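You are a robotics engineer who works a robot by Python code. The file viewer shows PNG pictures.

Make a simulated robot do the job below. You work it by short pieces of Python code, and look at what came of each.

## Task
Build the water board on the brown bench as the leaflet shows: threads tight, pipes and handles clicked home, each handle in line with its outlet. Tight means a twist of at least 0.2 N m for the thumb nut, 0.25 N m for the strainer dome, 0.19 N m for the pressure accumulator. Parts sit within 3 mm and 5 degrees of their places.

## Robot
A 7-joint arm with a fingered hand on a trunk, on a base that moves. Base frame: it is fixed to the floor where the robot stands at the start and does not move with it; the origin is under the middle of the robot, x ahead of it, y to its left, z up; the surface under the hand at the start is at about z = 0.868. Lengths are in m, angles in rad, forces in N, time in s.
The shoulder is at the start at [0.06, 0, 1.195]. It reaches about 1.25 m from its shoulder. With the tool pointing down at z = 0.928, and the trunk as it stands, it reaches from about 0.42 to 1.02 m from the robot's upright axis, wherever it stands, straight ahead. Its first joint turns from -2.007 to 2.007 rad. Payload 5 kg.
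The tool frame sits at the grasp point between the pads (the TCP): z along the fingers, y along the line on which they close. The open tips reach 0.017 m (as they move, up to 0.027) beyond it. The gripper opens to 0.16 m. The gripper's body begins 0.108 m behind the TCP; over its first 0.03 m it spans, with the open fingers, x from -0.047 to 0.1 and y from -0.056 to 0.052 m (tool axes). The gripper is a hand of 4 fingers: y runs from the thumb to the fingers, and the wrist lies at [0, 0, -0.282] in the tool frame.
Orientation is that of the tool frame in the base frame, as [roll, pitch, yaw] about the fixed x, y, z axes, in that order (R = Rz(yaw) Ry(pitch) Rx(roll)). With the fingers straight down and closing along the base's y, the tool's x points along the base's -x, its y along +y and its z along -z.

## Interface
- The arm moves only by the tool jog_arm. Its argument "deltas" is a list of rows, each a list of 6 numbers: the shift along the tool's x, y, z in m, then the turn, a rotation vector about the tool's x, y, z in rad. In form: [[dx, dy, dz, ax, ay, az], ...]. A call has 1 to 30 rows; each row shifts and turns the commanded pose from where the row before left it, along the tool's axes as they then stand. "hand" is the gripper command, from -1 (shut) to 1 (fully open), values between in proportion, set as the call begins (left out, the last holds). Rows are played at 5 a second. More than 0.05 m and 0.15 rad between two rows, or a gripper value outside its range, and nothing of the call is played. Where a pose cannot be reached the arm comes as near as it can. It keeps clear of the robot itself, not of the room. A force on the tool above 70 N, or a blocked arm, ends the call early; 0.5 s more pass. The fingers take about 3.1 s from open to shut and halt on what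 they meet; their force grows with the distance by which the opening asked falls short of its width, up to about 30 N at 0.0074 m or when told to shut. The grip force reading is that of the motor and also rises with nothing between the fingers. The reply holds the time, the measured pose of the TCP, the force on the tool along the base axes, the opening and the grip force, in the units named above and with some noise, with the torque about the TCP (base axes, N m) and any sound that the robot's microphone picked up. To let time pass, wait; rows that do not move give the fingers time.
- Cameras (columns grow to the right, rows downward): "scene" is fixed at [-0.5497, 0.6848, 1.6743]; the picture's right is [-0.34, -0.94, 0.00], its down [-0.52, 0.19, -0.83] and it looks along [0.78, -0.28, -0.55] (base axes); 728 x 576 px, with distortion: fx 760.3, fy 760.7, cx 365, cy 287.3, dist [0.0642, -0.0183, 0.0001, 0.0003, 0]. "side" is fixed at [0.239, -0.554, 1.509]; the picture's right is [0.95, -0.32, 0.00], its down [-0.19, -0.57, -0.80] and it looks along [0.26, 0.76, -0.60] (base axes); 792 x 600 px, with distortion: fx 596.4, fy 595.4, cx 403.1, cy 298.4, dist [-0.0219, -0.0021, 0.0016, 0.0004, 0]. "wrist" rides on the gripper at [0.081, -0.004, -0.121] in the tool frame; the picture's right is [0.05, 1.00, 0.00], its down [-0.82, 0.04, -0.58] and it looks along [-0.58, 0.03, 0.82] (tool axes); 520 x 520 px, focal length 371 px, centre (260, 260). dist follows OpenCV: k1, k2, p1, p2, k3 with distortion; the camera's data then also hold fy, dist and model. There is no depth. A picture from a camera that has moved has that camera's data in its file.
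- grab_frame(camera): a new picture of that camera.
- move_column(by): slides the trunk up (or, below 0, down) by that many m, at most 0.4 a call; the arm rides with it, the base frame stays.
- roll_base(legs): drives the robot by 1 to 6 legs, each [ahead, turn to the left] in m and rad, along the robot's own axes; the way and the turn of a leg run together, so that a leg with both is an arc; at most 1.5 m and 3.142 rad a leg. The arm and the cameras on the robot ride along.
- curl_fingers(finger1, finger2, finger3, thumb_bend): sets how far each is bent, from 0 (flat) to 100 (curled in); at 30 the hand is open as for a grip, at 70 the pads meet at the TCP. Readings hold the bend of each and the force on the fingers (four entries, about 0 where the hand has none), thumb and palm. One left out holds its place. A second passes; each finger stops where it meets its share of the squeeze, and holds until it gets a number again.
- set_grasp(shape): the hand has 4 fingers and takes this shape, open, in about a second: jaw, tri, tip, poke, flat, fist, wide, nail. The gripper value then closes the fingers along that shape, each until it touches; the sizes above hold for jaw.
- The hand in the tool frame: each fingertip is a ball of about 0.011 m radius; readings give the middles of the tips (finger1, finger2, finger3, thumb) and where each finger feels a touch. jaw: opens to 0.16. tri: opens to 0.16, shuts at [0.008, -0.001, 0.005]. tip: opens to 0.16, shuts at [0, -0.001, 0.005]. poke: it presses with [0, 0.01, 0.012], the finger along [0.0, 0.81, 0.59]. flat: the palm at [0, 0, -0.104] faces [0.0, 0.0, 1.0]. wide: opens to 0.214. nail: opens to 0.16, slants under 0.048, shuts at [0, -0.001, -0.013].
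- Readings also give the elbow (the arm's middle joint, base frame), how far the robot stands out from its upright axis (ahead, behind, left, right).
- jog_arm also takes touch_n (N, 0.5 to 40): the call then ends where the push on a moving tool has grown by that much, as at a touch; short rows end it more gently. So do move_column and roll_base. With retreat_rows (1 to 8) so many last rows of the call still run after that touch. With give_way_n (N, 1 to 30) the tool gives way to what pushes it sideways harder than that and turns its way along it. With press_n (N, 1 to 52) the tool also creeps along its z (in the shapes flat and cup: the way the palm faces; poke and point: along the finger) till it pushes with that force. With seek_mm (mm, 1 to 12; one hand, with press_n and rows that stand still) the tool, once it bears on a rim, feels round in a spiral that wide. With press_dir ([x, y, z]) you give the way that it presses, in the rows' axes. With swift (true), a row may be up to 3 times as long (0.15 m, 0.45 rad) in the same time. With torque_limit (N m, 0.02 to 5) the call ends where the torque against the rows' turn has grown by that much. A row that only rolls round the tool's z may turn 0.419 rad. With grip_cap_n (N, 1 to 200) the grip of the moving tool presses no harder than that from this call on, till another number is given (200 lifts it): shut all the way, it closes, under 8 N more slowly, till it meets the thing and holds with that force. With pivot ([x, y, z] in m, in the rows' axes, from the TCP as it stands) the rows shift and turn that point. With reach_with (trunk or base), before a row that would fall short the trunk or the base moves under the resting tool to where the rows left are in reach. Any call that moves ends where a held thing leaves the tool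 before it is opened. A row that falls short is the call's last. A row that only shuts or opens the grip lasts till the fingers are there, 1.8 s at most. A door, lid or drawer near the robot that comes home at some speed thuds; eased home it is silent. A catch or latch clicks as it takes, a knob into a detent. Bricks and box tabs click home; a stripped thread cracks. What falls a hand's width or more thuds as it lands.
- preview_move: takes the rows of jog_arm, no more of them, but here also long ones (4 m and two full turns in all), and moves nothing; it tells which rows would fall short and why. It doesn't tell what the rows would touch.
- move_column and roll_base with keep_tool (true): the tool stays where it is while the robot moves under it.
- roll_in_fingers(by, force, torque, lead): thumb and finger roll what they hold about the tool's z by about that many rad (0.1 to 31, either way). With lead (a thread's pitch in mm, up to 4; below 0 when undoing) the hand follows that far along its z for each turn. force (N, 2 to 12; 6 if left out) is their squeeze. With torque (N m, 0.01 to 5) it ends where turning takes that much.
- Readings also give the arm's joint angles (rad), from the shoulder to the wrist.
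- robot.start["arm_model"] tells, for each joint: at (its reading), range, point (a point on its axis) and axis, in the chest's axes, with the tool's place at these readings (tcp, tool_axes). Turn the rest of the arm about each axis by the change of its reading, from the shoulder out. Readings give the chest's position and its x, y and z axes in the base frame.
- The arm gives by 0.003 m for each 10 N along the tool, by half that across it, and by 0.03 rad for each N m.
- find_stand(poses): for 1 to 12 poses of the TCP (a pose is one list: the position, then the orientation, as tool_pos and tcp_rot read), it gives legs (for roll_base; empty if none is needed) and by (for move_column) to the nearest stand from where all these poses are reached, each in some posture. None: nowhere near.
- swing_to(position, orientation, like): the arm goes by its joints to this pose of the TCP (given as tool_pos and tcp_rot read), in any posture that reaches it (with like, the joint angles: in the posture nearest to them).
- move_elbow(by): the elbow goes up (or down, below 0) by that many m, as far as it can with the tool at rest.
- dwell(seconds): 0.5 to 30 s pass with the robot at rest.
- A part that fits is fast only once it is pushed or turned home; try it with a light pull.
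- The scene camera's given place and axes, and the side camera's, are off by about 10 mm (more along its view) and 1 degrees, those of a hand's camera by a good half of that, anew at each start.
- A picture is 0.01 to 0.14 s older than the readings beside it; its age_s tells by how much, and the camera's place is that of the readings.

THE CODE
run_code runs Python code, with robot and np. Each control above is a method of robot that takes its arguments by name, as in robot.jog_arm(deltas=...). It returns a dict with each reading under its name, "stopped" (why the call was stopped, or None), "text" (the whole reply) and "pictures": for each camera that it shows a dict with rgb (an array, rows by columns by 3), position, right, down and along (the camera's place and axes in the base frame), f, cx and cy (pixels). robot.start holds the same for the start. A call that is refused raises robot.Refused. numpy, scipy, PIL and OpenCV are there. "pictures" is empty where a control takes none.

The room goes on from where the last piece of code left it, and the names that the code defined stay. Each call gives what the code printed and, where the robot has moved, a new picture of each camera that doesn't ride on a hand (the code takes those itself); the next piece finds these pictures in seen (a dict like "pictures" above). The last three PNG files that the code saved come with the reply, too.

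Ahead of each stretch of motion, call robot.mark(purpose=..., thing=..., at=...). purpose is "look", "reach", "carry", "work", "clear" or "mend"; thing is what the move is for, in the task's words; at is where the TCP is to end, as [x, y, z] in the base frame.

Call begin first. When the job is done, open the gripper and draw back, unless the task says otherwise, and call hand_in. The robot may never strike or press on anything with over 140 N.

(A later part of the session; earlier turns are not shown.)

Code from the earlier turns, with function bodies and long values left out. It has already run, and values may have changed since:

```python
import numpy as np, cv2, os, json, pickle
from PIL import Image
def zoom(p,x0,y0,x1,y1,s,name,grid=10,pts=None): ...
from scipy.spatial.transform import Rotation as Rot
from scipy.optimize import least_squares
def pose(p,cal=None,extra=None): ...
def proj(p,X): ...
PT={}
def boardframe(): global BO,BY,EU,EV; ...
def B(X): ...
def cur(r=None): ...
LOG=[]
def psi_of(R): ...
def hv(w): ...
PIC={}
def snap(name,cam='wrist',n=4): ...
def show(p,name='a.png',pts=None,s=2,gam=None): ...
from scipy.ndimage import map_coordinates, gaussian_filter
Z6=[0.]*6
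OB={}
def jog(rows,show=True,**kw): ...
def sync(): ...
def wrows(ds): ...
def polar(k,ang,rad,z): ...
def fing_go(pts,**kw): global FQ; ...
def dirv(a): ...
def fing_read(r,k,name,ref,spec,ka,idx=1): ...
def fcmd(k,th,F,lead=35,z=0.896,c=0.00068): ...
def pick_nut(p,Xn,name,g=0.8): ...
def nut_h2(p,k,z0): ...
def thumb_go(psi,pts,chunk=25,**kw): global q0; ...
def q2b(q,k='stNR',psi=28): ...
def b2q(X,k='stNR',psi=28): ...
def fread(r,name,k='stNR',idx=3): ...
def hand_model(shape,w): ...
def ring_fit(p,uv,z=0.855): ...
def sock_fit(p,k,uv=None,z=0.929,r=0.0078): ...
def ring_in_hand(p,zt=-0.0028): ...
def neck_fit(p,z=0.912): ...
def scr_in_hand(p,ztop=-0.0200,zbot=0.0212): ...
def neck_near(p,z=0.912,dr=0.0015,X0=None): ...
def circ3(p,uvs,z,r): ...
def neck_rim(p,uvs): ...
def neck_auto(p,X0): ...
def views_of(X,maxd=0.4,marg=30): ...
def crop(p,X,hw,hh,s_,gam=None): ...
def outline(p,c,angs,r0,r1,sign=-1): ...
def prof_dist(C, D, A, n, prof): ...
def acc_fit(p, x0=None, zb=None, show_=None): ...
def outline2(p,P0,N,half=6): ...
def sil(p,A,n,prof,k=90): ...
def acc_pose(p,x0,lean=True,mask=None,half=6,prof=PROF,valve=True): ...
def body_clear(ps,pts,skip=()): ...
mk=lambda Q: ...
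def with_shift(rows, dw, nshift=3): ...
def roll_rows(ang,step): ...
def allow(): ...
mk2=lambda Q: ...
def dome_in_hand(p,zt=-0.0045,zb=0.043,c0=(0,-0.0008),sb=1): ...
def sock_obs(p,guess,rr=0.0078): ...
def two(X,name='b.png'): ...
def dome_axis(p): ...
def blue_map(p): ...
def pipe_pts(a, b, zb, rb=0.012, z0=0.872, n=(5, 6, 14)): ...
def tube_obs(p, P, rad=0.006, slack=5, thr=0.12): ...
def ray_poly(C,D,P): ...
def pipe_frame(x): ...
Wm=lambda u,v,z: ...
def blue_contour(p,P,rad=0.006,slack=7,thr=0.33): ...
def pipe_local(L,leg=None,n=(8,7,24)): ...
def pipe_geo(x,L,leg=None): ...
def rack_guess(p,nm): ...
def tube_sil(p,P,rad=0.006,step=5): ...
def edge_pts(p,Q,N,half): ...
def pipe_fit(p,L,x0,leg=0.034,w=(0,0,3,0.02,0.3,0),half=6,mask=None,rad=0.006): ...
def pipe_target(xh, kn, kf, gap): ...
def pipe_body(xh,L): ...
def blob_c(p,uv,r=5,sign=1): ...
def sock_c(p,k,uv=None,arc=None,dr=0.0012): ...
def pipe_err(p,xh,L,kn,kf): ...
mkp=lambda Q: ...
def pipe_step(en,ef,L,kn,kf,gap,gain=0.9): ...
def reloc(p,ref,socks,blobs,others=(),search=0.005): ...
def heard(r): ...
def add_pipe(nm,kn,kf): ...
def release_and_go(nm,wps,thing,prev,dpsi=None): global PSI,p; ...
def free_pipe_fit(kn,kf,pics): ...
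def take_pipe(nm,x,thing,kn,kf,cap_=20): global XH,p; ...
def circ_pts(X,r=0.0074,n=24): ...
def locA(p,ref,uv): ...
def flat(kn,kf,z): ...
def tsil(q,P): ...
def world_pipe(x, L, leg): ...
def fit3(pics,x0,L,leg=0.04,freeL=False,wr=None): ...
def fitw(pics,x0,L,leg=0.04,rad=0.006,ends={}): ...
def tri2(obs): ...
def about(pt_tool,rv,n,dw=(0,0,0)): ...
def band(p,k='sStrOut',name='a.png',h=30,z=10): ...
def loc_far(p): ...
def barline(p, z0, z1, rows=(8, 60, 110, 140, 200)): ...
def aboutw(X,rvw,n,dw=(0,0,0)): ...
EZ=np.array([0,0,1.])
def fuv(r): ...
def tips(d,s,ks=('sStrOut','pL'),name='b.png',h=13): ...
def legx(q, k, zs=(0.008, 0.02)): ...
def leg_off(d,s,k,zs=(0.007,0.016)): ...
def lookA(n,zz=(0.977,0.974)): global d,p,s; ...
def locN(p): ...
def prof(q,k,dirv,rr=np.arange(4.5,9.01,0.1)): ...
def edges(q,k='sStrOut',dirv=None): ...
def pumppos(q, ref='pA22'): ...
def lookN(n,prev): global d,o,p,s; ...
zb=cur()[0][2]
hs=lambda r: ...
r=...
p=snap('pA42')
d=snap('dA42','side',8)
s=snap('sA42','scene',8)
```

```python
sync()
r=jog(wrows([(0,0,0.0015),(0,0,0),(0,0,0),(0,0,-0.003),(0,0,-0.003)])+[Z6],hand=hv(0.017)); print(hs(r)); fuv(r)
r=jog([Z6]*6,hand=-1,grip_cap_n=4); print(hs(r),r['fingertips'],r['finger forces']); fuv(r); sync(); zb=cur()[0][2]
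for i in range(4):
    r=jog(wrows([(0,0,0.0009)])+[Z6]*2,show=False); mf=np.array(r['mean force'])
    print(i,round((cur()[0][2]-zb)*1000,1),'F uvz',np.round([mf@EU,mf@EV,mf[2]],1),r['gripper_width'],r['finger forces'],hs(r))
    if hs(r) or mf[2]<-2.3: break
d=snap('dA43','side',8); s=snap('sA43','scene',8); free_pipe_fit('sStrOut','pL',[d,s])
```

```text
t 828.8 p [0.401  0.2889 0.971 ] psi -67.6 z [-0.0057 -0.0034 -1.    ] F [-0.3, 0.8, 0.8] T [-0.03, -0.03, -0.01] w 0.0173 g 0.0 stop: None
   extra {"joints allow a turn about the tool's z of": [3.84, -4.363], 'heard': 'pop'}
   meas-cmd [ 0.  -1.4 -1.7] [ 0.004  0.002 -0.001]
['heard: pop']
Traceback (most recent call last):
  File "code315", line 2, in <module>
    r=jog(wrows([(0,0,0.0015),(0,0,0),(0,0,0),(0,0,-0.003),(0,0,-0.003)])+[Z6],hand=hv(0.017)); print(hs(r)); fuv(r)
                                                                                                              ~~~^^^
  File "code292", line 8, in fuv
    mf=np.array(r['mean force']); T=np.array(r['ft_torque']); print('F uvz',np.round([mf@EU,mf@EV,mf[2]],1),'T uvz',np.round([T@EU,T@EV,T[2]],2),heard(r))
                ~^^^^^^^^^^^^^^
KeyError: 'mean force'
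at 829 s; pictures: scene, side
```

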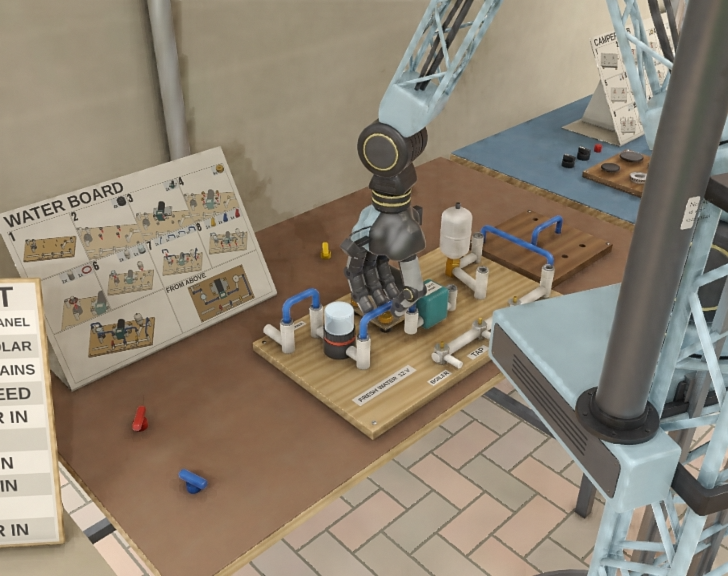

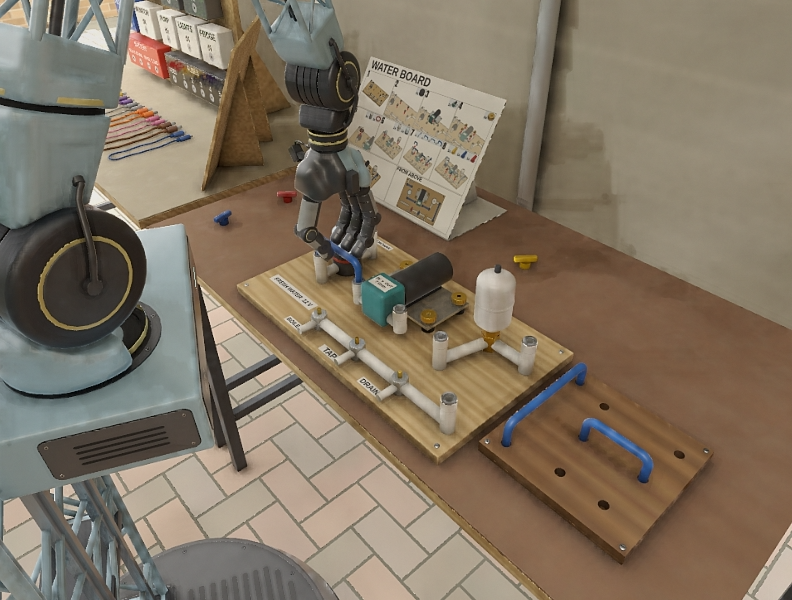

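```python
print(len(LOG))
for i,r_ in enumerate(LOG):
    h_=hs(r_)
    if h_: print(i,r_['time'],h_,B(np.array(r_['tool_pos'])).round(0),r_['wrist_force'])
print([k for k in PIC if k.startswith(('pu','f','n'))])
d=snap('dA44','side',10); s=snap('sA44','scene',10); free_pipe_fit('sStrOut','pL',[d,s]); p=snap('pA44')
```

```text
314
253 738.9 ['heard: snap'] [-199.   95.  971.] [-0.1, -1.6, 4.4]
289 801.5 ['heard: snap'] [-134.  -26.  969.] [0.7, -1.5, 8.2]
290 802.8 ['heard: pop'] [-134.  -27.  971.] [1.9, 0.2, 0.8]
295 810.8 ['heard: snap'] [-109.  -26.  966.] [-0.4, -1.5, 3.1]
296 812.0 ['heard: pop'] [-110.  -27.  971.] [1.0, -0.6, -1.5]
298 813.8 ['heard: snap'] [-108.  -26.  968.] [2.8, -3.3, 2.7]
307 820.5 ['heard: pop'] [-110.  -27.  956.] [-0.6, -0.6, -1.6]
312 827.3 ['heard: snap'] [-110.  -26.  977.] [4.4, 1.7, 7.5]
313 828.8 ['heard: pop'] [-108.  -27.  971.] [-0.3, 0.8, 0.8]
['f4a', 'f4b', 'f4c', 'f4d', 'f4e', 'f2a', 'f2b', 'f2c', 'f3a', 'f3b', 'f3c', 'f3d', 'f3e', 'f3f', 'f1a', 'f1b', 'f1c', 'pu0', 'pu1', 'pu2', 'pu3', 'pu4', 'pu5', 'pu6', 'n4a', 'n4b', 'n4c', 'n4d', 'n4e', 'n4f', 'n4g', 'n4h', 'n4i', 'n4j', 'n4k', 'n4l', 'n4m', 'n4n', 'n4o', 'n4p', 'n4q', 'n4r', 'n4s', 'n4t', 'n4u', 'n4v', 'n4w', 'n4x', 'n4y', 'n3a', 'n3b', 'n3c', 'n3d', 'n3e', 'n3f', 'n3g', 'n3h', 'n3i', 'n3j', 'n3k', 'n2a', 'n2b', 'n2c', 'n2d', 'n2e', 'n2f', 'n2g', 'n2h', 'n2i', 'n2j0', 'n2j1', 'n2k', 'n2l', 'n2m', 'n2n', 'n2o', 'n2p', 'n2q', 'n2r', 'n2s', 'n2t', 'n2u', 'n2v', 'n2w0', 'n2w1', 'n2w2', 'n2w3', 'n2x', 'n2y', 'n2z0', 'n2z1', 'n2z2', 'n2z3', 'n2A', 'n2B', 'n2C', 'n2D', 'n2E', 'n2F', 'n2G', 'n2H', 'n2I', 'n2J', 'n2K', 'n1a', 'n1b', 'n1c', 'n1d', 'n1e', 'n1f', 'n1g', 'n1h', 'n1i', 'n1j', 'n1k', 'n1l', 'n1m', 'n1n', 'n1o', 'n1p', 'n1q', 'n1r', 'n1s', 'n1t', 'n1u', 'n1v']
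sStrOut pL xy off [-0.   0.2 -0.1 -0.1] bar z [0.965  0.9619] [32, 34]
at 829 s; pictures: none, as the robot has not moved
```

```python
ims=[]
for k in ['stFL','stFR','stNL','stNR']:
    X=PT[k]-[0,0,0.006]; L_=[]
    for nm_,q in PIC.items():
        if q['rgb'].shape[0]!=520 or not nm_.startswith(('pu5','pu6','n4','n3','n2','n1')): continue
        u_=proj(q,X); dd=np.linalg.norm(pose(q)[0]-X)
        if 25<u_[0]<495 and 25<u_[1]<495 and (X-pose(q)[0])@pose(q)[1][:,2]>0: L_.append((nm_,int(u_[0]),int(u_[1]),round(float(dd),2)))
    print(k,L_[:14],len(L_))
show(PIC['pu6'],'a.png'); show(PIC['pu5'],'b.png')
print(OB['plate'],OB['head'],OB['motor'])
```

```text
stFL [('pu5', 373, 289, 0.21), ('pu6', 382, 314, 0.2), ('n3d', 263, 219, 0.17), ('n3e', 252, 229, 0.16), ('n3f', 260, 229, 0.16), ('n3g', 260, 236, 0.15), ('n3h', 258, 238, 0.15), ('n3i', 258, 240, 0.15), ('n3j', 262, 240, 0.15), ('n3k', 254, 238, 0.15), ('n2d', 112, 257, 0.2), ('n2e', 116, 274, 0.19), ('n2f', 109, 288, 0.18), ('n2p', 91, 259, 0.18)] 60
stFR [('pu5', 130, 279, 0.21), ('pu6', 117, 303, 0.2), ('n4d', 253, 202, 0.18), ('n4e', 253, 229, 0.16), ('n4f', 254, 238, 0.15), ('n4g', 248, 48, 0.14), ('n4h', 255, 239, 0.15), ('n4i', 255, 241, 0.15), ('n4j', 260, 223, 0.16), ('n4k', 257, 223, 0.16), ('n4l', 259, 240, 0.15), ('n4m', 281, 245, 0.15), ('n4n', 238, 241, 0.15), ('n4o', 254, 243, 0.15)] 59
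stNL [('pu5', 409, 159, 0.18), ('pu6', 425, 175, 0.17), ('n3d', 96, 162, 0.17), ('n3e', 78, 171, 0.16), ('n3f', 85, 170, 0.16), ('n3g', 76, 176, 0.15), ('n3h', 80, 246, 0.17), ('n3i', 80, 247, 0.17), ('n3j', 85, 248, 0.17), ('n3k', 126, 310, 0.19), ('n2d', 248, 208, 0.17), ('n2e', 258, 224, 0.16), ('n2f', 259, 237, 0.15), ('n2g', 103, 203, 0.19)] 69
stNR [('pu5', 109, 144, 0.18), ('pu6', 91, 158, 0.16), ('n4d', 101, 191, 0.19), ('n4e', 81, 217, 0.17), ('n4f', 75, 226, 0.17), ('n4g', 27, 58, 0.16), ('n4h', 74, 226, 0.16), ('n4i', 72, 228, 0.16), ('n4j', 106, 253, 0.18), ('n4k', 93, 223, 0.18), ('n4l', 79, 241, 0.16), ('n4m', 101, 246, 0.16), ('n4n', 60, 242, 0.17), ('n4o', 75, 244, 0.17)] 58
('box', array([-80.,   8., 868.]), array([ 80., 108., 884.])) ('box', array([-31., -44., 884.]), array([ 31.,   6., 947.])) ('cap', array([  0. ,  30. , 915.5]), array([  0. ,  92. , 915.5]), 28.5)
at 829 s; pictures: a.png, b.png
```

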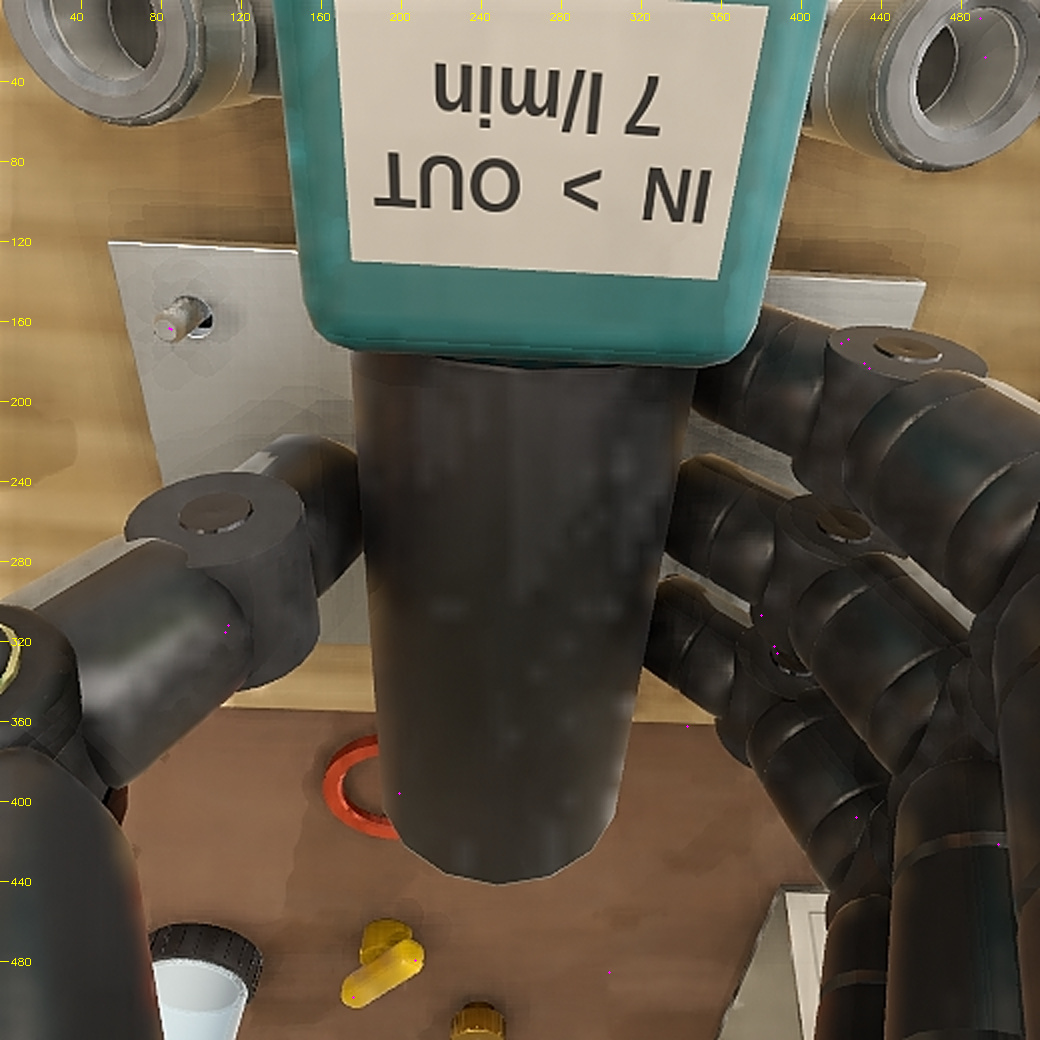

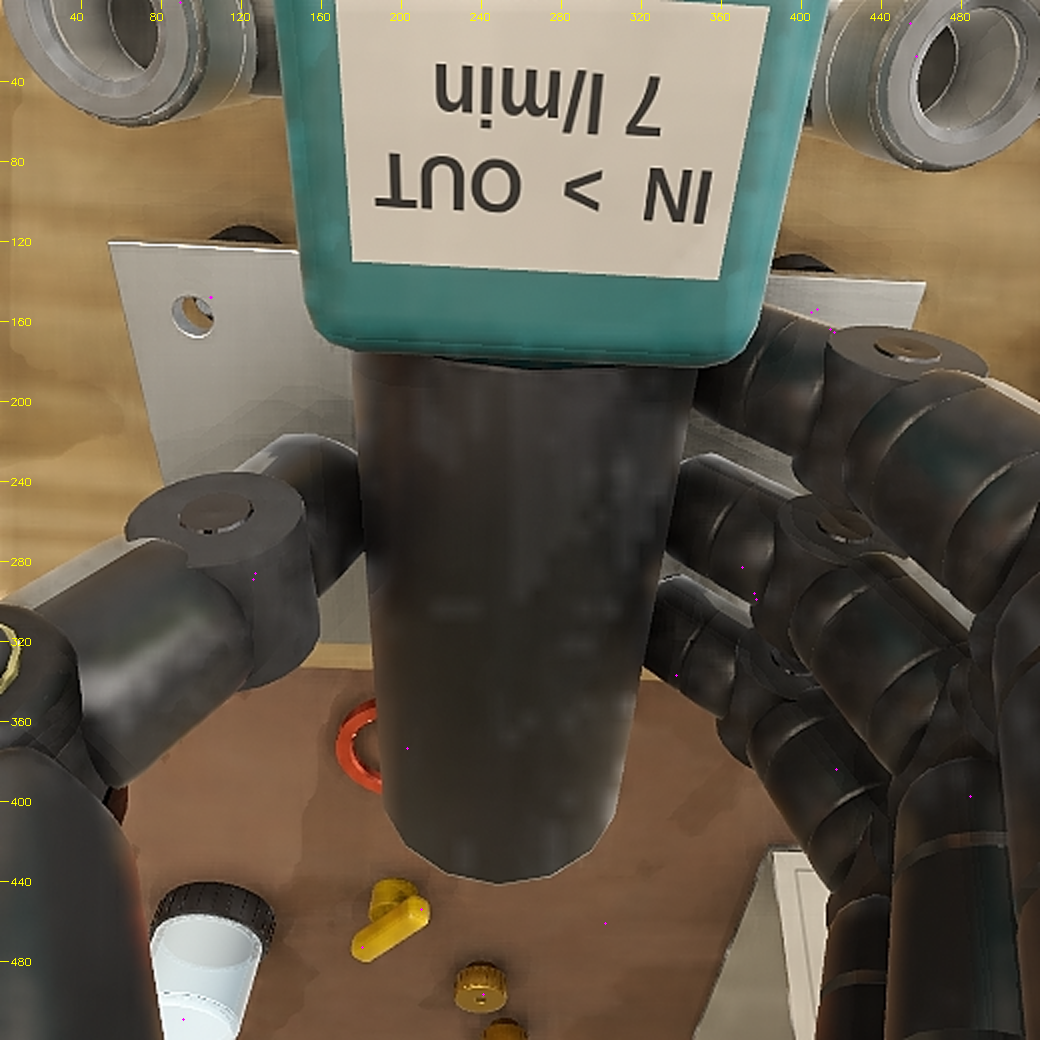

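```python
ims=[]
for k,nm_ in [('stNR','n4d'),('stNR','n4h'),('stNR','n4y'),('stNL','n3d'),('stNL','n3k'),('stFR','n4d'),('stFL','n3d'),('stNL','n2d'),('stNR','n1d'),('stNR','n1c'),('stNR','n2d'),('stNR','pu6')]:
    q=PIC[nm_]; X=PT[k].copy(); X[2]=0.884; u_=proj(q,X); h=26
    try:
        im=np.asarray(zoom(q,u_[0]-h,u_[1]-h,u_[0]+h,u_[1]+h,7,None,pts=np.vstack([proj(q,circ_pts(X,0.0043,14)),proj(q,circ_pts(PT[k],0.003,10))]))); im=cv2.resize(im,(340,340))
    except Exception as e: im=np.zeros((340,340,3),np.uint8)
    im=im.copy(); cv2.putText(im,k+' '+nm_,(100,330),0,0.7,(255,0,0),2); ims.append(im)
Image.fromarray(np.vstack([np.hstack(ims[i:i+4]) for i in (0,4,8)])).save('a.png')
```

```text
at 829 s; pictures: a.png
```

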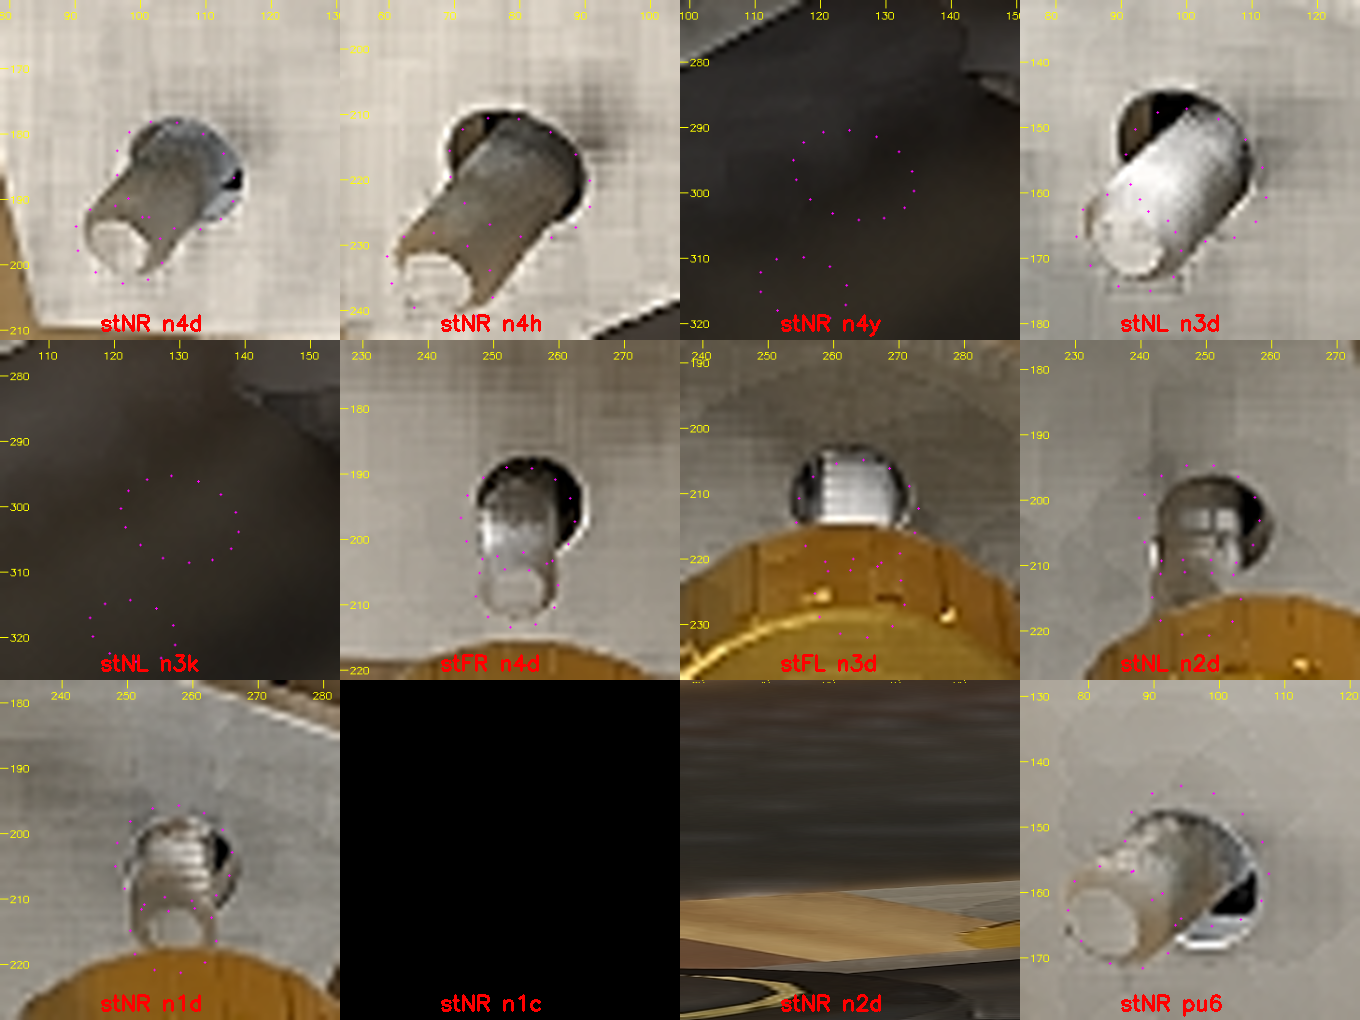

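```python
def bluish(q):
    g=q['rgb'].astype(np.float32); return (g[...,2]-g[...,0])/(g.sum(-1)+30)
def reg(a,b,box):
    A=gaussian_filter(np.clip(bluish(a),-0.02,0.2),0.6); Bq=gaussian_filter(np.clip(bluish(b),-0.02,0.2),0.6); x0_,y0_,x1_,y1_=box; yy,xx=np.mgrid[y0_:y1_:0.5,x0_:x1_:0.5]
    ref=map_coordinates(A,[yy,xx],order=3)
    s_=least_squares(lambda x:(map_coordinates(Bq,[yy+x[1],xx+x[0]],order=3)*x[2]+x[3]-ref).ravel(),[0,0,1,0],diff_step=1e-3,x_scale=1,loss='soft_l1',f_scale=0.02,jac='3-point'); return np.round(s_.x[:2],2)
def reg(a,b,box):
    A=gaussian_filter(np.clip(bluish(a),-0.02,0.2),0.6); Bq=gaussian_filter(np.clip(bluish(b),-0.02,0.2),0.6); x0_,y0_,x1_,y1_=box; yy,xx=np.mgrid[y0_:y1_:0.5,x0_:x1_:0.5]
    ref=map_coordinates(A,[yy,xx],order=1); ref=ref-ref.mean(); best=(-1,0,0)
    for dx in np.arange(-1.5,1.51,0.1):
        for dy in np.arange(-2.5,2.51,0.1):
            v=map_coordinates(Bq,[yy+dy,xx+dx],order=1); v=v-v.mean(); c=(v*ref).sum()/np.sqrt((v*v).sum()*(ref*ref).sum())
            if c>best[0]: best=(c,dx,dy)
    return np.round([best[1],best[2],best[0]],2)
for n,lab in [(29,'snap, near load'),(33,'snap'),(42,'snap'),(41,'loose, 3N'),(40,'loose'),(44,'loose'),(30,'up'),(34,'up')]:
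    print(n,lab,'side far',reg(PIC['dA31'],PIC['dA%d'%n],(343,255,364,274)),'scene near',reg(PIC['sA31'],PIC['sA%d'%n],(356,312,378,332)))
X=Wm(-58,-27,0.962); print([np.round(proj(d,X+e*0.001)-proj(d,X),2) for e in (EU,EV,EZ)]); X=Wm(-162,-26,0.962); print([np.round(proj(s,X+e*0.001)-proj(s,X),2) for e in (EU,EV,EZ)])
Image.fromarray(np.hstack([zoom(PIC[k],215,25,305,365,3,None) for k in ['pA31','pA33','pA36_0','pA36_4','pA42','pA44']])).save('a.png')
```

```text
29 snap, near load side far [0.2 0.7 1. ] scene near [-0.2   0.1   0.99]
33 snap side far [0.3  0.8  0.99] scene near [0.  0.2 1. ]
42 snap side far [0.4  1.3  0.99] scene near [-0.1  0.4  1. ]
41 loose, 3N side far [0.3  1.1  0.99] scene near [0.  0.2 1. ]
40 loose side far [0.3  0.6  0.99] scene near [ 0.  -0.1  1. ]
44 loose side far [0.2  0.9  0.99] scene near [0.  0.6 1. ]
30 up side far [0.1  0.3  0.99] scene near [-0.2  -0.9   0.99]
34 up side far [-0.4  -1.1   0.98] scene near [ 0.  -0.9  1. ]
[array([0.38, 0.25]), array([ 0.47, -0.23]), array([-0.03, -0.5 ])]
[array([ 0.44, -0.24]), array([-0.42, -0.26]), array([ 0. , -0.5])]
at 829 s; pictures: a.png
```

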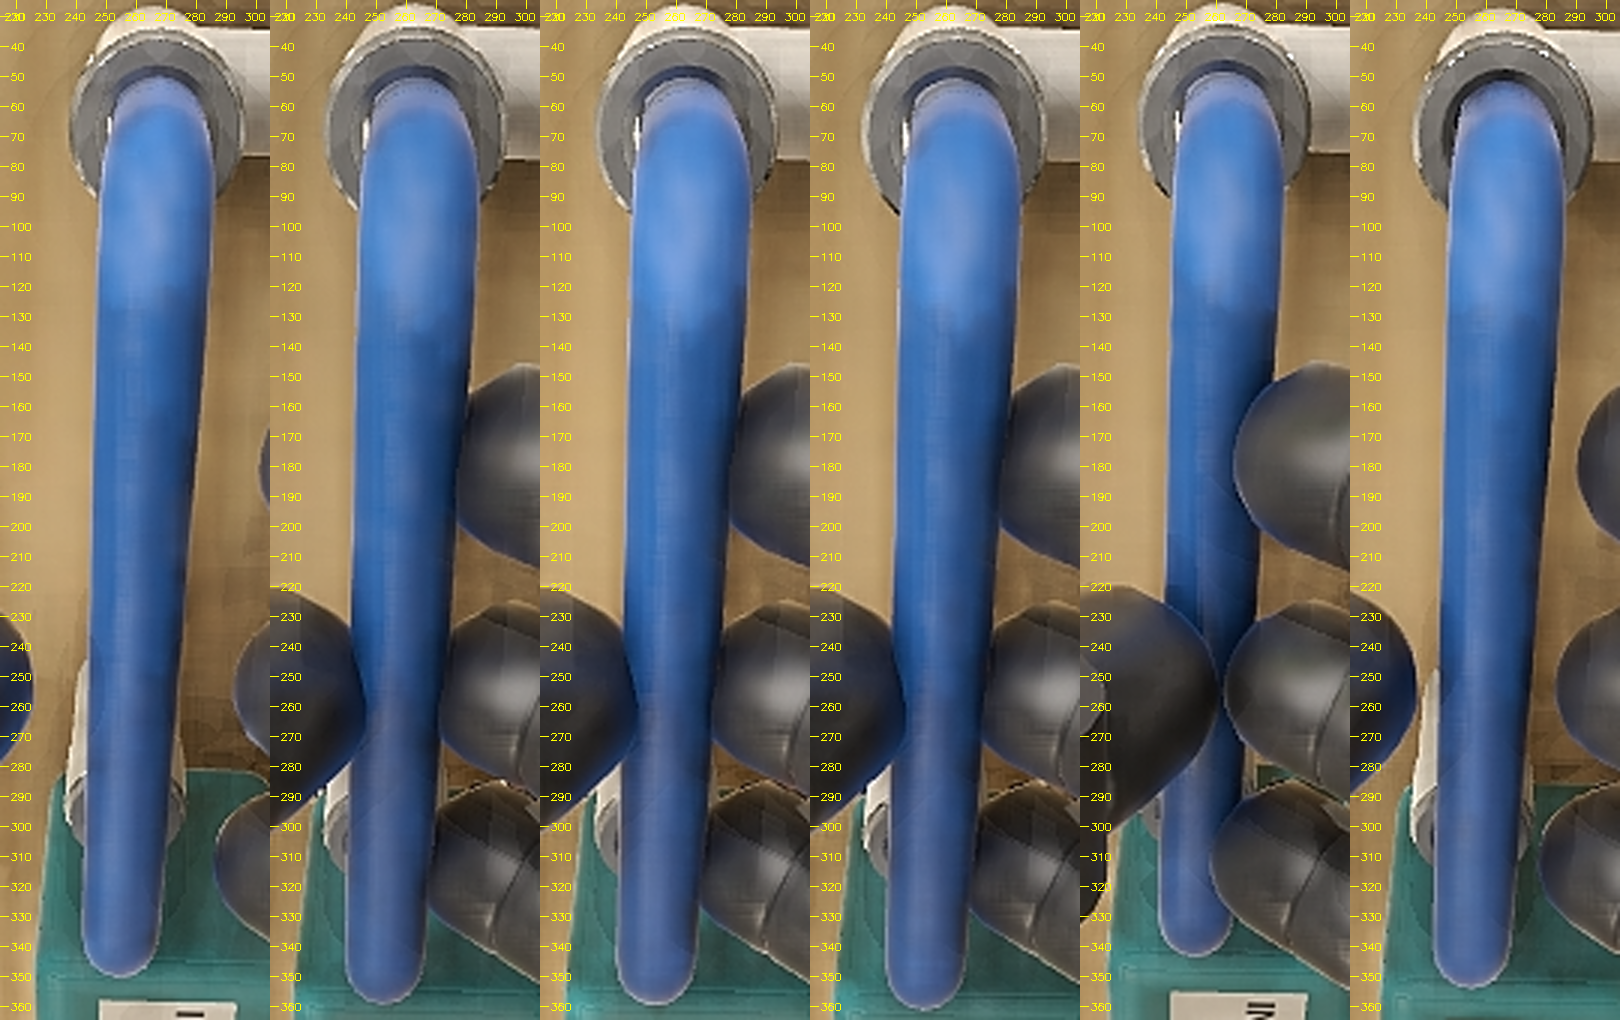

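```python
ims=[]
for nm_ in ['pA31','pA13','pA12']:
    q=dict(PIC[nm_]); row=[]
    for k,h in [('sStrOut',36),('pL',28),('pR2',22),('sAccIn',18)]:
        u_=proj(q,PT[k]); row.append(cv2.resize(np.asarray(zoom(q,int(u_[0])-h,int(u_[1])-h,int(u_[0])+h,int(u_[1])+h,int(np.ceil(400/(2*h))),None)),(400,400),interpolation=cv2.INTER_AREA))
    ims.append(np.hstack(row))
Image.fromarray(np.vstack(ims)).save('a.png')
```

```text
at 829 s; pictures: a.png
```

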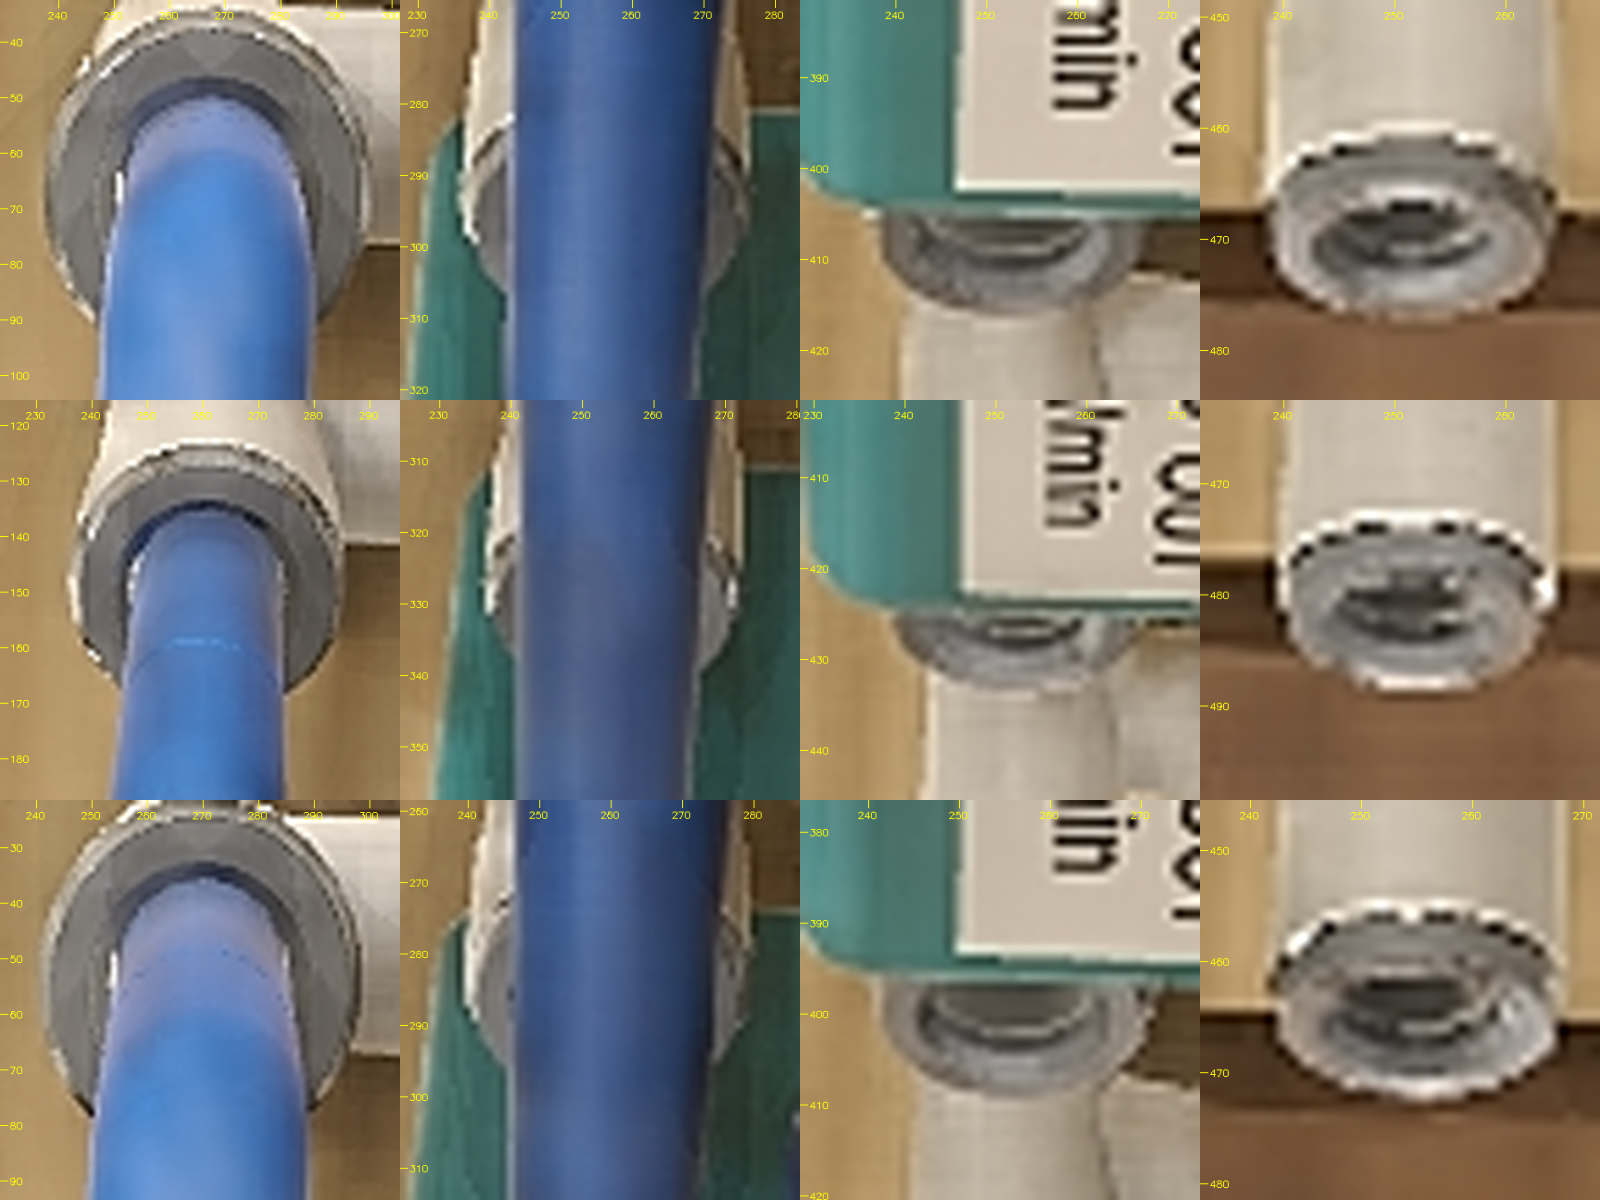

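```python
import types
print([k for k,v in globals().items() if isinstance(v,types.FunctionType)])
def line(i,r_):
    R_=Rot.from_euler('xyz',r_['tcp_rot']).as_matrix(); b=B(np.array(r_['tool_pos']))
    return '%d t%.0f (%.0f,%.0f,%.0f) psi%.0f tilt%.0f %s w%.0f g%.0f F%.0f Tz%.2f %s'%(i,r_['time'],*b,psi_of(R_),np.degrees(np.arccos(min(1,-R_[2,2]))),r_.get('shape',''),r_['gripper_width']*1000,r_['grip_force'],r_['wrist_force'][2],r_['ft_torque'][2],(r_['stopped'] or '')[15:45])
idx=[i for i,r_ in enumerate(LOG) if abs(abs(B(np.array(r_['tool_pos']))[0])-66)<12 and 5<B(np.array(r_['tool_pos']))[1]<110 and r_['tool_pos'][2]<0.915]
print(idx[0],idx[-1])
for i in idx:
    if i>=idx[0] and B(np.array(LOG[i]['tool_pos']))[1]>60: print(line(i,LOG[i]))
```

```text
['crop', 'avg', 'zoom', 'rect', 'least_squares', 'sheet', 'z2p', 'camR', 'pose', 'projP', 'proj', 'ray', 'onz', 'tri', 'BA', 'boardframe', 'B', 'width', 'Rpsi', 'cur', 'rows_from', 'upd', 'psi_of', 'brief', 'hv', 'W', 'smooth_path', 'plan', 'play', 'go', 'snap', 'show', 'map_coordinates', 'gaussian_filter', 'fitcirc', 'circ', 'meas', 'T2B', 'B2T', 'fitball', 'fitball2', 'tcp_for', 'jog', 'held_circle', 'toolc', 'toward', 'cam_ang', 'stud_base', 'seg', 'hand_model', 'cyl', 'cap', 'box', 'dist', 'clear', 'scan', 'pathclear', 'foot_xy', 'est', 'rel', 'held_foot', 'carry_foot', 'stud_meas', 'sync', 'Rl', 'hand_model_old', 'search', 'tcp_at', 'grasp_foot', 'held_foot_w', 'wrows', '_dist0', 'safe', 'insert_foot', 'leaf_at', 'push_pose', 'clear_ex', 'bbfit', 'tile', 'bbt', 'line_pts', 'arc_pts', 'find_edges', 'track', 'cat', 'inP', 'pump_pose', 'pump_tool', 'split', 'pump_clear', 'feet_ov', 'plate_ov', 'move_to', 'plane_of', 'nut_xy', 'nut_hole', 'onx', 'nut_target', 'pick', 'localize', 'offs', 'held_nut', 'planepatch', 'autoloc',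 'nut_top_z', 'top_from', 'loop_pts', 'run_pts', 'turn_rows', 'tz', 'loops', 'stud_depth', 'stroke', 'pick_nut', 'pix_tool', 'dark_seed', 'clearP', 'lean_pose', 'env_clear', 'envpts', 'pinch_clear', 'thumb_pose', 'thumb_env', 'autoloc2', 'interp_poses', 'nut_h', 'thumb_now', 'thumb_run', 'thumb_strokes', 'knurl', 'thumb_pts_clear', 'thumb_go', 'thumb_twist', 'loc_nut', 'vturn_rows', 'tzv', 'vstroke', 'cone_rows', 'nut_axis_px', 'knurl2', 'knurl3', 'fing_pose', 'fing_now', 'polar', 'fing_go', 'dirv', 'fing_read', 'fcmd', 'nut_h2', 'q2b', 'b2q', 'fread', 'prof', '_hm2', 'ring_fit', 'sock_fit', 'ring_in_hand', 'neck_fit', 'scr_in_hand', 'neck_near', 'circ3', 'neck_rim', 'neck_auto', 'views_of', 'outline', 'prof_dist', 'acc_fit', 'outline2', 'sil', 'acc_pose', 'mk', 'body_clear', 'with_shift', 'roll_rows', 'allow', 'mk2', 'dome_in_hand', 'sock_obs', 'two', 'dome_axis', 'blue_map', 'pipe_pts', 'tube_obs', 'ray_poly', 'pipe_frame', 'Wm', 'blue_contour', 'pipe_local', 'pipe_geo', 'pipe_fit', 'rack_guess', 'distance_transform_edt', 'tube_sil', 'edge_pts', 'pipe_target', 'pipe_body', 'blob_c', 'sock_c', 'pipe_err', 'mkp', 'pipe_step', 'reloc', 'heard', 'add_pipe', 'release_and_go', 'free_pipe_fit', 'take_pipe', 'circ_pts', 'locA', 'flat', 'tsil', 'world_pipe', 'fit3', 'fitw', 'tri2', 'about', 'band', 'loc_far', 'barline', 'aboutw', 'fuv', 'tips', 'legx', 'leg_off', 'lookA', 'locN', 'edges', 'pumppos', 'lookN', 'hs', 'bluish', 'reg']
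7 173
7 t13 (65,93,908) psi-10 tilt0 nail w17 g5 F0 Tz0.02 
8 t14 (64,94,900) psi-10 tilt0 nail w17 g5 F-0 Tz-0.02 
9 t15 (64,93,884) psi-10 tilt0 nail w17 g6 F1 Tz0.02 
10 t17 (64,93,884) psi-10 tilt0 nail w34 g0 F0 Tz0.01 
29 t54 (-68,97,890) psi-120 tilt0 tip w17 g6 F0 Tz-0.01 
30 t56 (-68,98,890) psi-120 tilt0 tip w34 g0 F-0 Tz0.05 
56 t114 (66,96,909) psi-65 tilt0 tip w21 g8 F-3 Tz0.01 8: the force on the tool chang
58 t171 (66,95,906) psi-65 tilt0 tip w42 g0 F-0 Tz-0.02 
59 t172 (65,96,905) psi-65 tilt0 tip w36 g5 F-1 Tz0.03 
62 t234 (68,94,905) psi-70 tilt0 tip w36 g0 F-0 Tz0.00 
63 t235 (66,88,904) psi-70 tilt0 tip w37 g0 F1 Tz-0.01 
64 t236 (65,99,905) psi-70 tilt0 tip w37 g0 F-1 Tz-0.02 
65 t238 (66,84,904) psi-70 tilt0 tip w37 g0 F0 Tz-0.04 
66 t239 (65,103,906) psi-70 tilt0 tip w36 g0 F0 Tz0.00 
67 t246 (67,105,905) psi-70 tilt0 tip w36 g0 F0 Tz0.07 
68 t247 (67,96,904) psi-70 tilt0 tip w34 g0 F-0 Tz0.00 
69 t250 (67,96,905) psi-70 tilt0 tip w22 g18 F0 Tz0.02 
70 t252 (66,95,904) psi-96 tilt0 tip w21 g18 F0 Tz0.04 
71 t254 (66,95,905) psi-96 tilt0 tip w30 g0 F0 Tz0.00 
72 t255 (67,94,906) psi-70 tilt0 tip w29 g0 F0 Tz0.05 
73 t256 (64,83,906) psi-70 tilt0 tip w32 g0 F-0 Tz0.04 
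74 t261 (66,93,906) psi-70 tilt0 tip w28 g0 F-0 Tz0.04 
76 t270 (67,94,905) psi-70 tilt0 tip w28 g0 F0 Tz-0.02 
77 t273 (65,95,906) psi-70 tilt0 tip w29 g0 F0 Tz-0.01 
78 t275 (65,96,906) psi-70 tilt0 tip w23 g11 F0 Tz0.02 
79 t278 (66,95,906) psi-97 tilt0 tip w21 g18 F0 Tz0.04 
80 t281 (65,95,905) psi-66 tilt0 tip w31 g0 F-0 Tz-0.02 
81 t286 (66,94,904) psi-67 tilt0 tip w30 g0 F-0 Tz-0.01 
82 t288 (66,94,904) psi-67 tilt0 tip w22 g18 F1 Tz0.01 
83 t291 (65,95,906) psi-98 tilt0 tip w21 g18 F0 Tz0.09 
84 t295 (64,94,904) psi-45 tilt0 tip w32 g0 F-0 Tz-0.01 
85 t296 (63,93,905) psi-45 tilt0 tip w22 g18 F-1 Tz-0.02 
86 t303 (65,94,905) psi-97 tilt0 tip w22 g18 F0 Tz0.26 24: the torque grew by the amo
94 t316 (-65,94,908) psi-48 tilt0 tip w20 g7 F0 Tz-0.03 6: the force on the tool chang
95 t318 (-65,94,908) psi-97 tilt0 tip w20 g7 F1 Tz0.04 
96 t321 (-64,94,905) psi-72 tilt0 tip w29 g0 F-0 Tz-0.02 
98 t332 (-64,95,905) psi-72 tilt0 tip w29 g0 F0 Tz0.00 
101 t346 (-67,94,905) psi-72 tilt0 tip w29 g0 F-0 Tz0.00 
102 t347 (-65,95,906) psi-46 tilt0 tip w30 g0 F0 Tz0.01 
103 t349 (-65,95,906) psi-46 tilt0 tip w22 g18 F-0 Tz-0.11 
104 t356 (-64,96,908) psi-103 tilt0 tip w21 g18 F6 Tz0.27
at 829 s; pictures: none, as the robot has not moved
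```

```python
for i in idx:
    if B(np.array(LOG[i]['tool_pos']))[1]<=60: print(line(i,LOG[i]))
```

```text
18 t32 (66,23,888) psi-11 tilt0 tip w19 g6 F-0 Tz0.02 
19 t33 (65,23,888) psi-11 tilt0 tip w36 g0 F0 Tz-0.04 
39 t76 (-65,25,890) psi-157 tilt0 tip w14 g7 F1 Tz0.00 
40 t77 (-65,25,890) psi-157 tilt0 tip w36 g0 F-0 Tz-0.01 
111 t374 (-66,22,908) psi89 tilt0 tip w22 g7 F-1 Tz0.03 7: the force on the tool chang
112 t374 (-66,22,908) psi83 tilt0 tip w22 g6 F-0 Tz0.03 
128 t425 (-66,23,906) psi99 tilt10 tip w33 g0 F-0 Tz-0.01 
129 t426 (-67,23,905) psi99 tilt10 tip w16 g24 F1 Tz0.01 
130 t428 (-67,23,905) psi83 tilt10 tip w17 g24 F3 Tz0.16 
131 t430 (-67,23,905) psi101 tilt11 tip w30 g0 F2 Tz-0.02 
132 t432 (-67,23,905) psi101 tilt11 tip w13 g24 F2 Tz-0.01 
133 t434 (-66,23,904) psi84 tilt11 tip w13 g24 F2 Tz0.14 
134 t436 (-68,22,906) psi101 tilt11 tip w29 g0 F2 Tz-0.04 
135 t438 (-68,23,904) psi101 tilt11 tip w15 g24 F-1 Tz-0.12 
136 t440 (-68,23,910) psi83 tilt11 tip w13 g24 F18 Tz0.19 
137 t442 (-67,22,905) psi101 tilt11 tip w30 g0 F1 Tz0.01 
138 t444 (-67,22,905) psi100 tilt11 tip w15 g24 F1 Tz-0.15 
139 t446 (-66,22,906) psi83 tilt10 tip w14 g24 F3 Tz0.14 
140 t449 (-67,21,905) psi106 tilt19 tip w30 g0 F5 Tz0.00 
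141 t450 (-67,21,906) psi105 tilt20 tip w18 g18 F1 Tz-0.02 
142 t452 (-67,22,910) psi93 tilt12 tip w15 g16 F13 Tz0.01 
143 t455 (-66,23,906) psi96 tilt3 tip w29 g0 F-0 Tz0.00 
144 t456 (-67,22,904) psi96 tilt2 tip w14 g18 F2 Tz-0.06 
145 t457 (-67,22,904) psi91 tilt3 tip w14 g18 F0 Tz0.11 
146 t458 (-67,22,904) psi85 tilt2 tip w14 g18 F1 Tz0.01 
147 t460 (-67,24,904) psi80 tilt2 tip w16 g18 F0 Tz0.00 
148 t462 (-66,23,905) psi96 tilt2 tip w32 g0 F1 Tz0.03 
149 t464 (-66,23,904) psi95 tilt2 tip w16 g18 F1 Tz-0.09 
150 t465 (-66,23,904) psi82 tilt3 tip w16 g18 F1 Tz0.14 
151 t468 (-67,23,907) psi96 tilt3 tip w32 g0 F1 Tz-0.02 
152 t470 (-67,23,907) psi96 tilt3 tip w21 g18 F0 Tz-0.09 
153 t471 (-67,22,908) psi81 tilt2 tip w20 g18 F6 Tz0.11 
154 t474 (-66,23,906) psi93 tilt3 tip w32 g0 F-1 Tz-0.02 
155 t475 (-66,23,907) psi93 tilt3 tip w20 g30 F1 Tz-0.15 
156 t476 (-68,22,911) psi80 tilt2 tip w17 g30 F16 Tz0.15 
172 t510 (68,23,909) psi131 tilt0 tip w20 g7 F-0 Tz-0.03 6: the force on the tool chang
173 t510 (68,22,906) psi127 tilt0 tip w20 g7 F4 Tz0.03
at 829 s; pictures: none, as the robot has not moved
```

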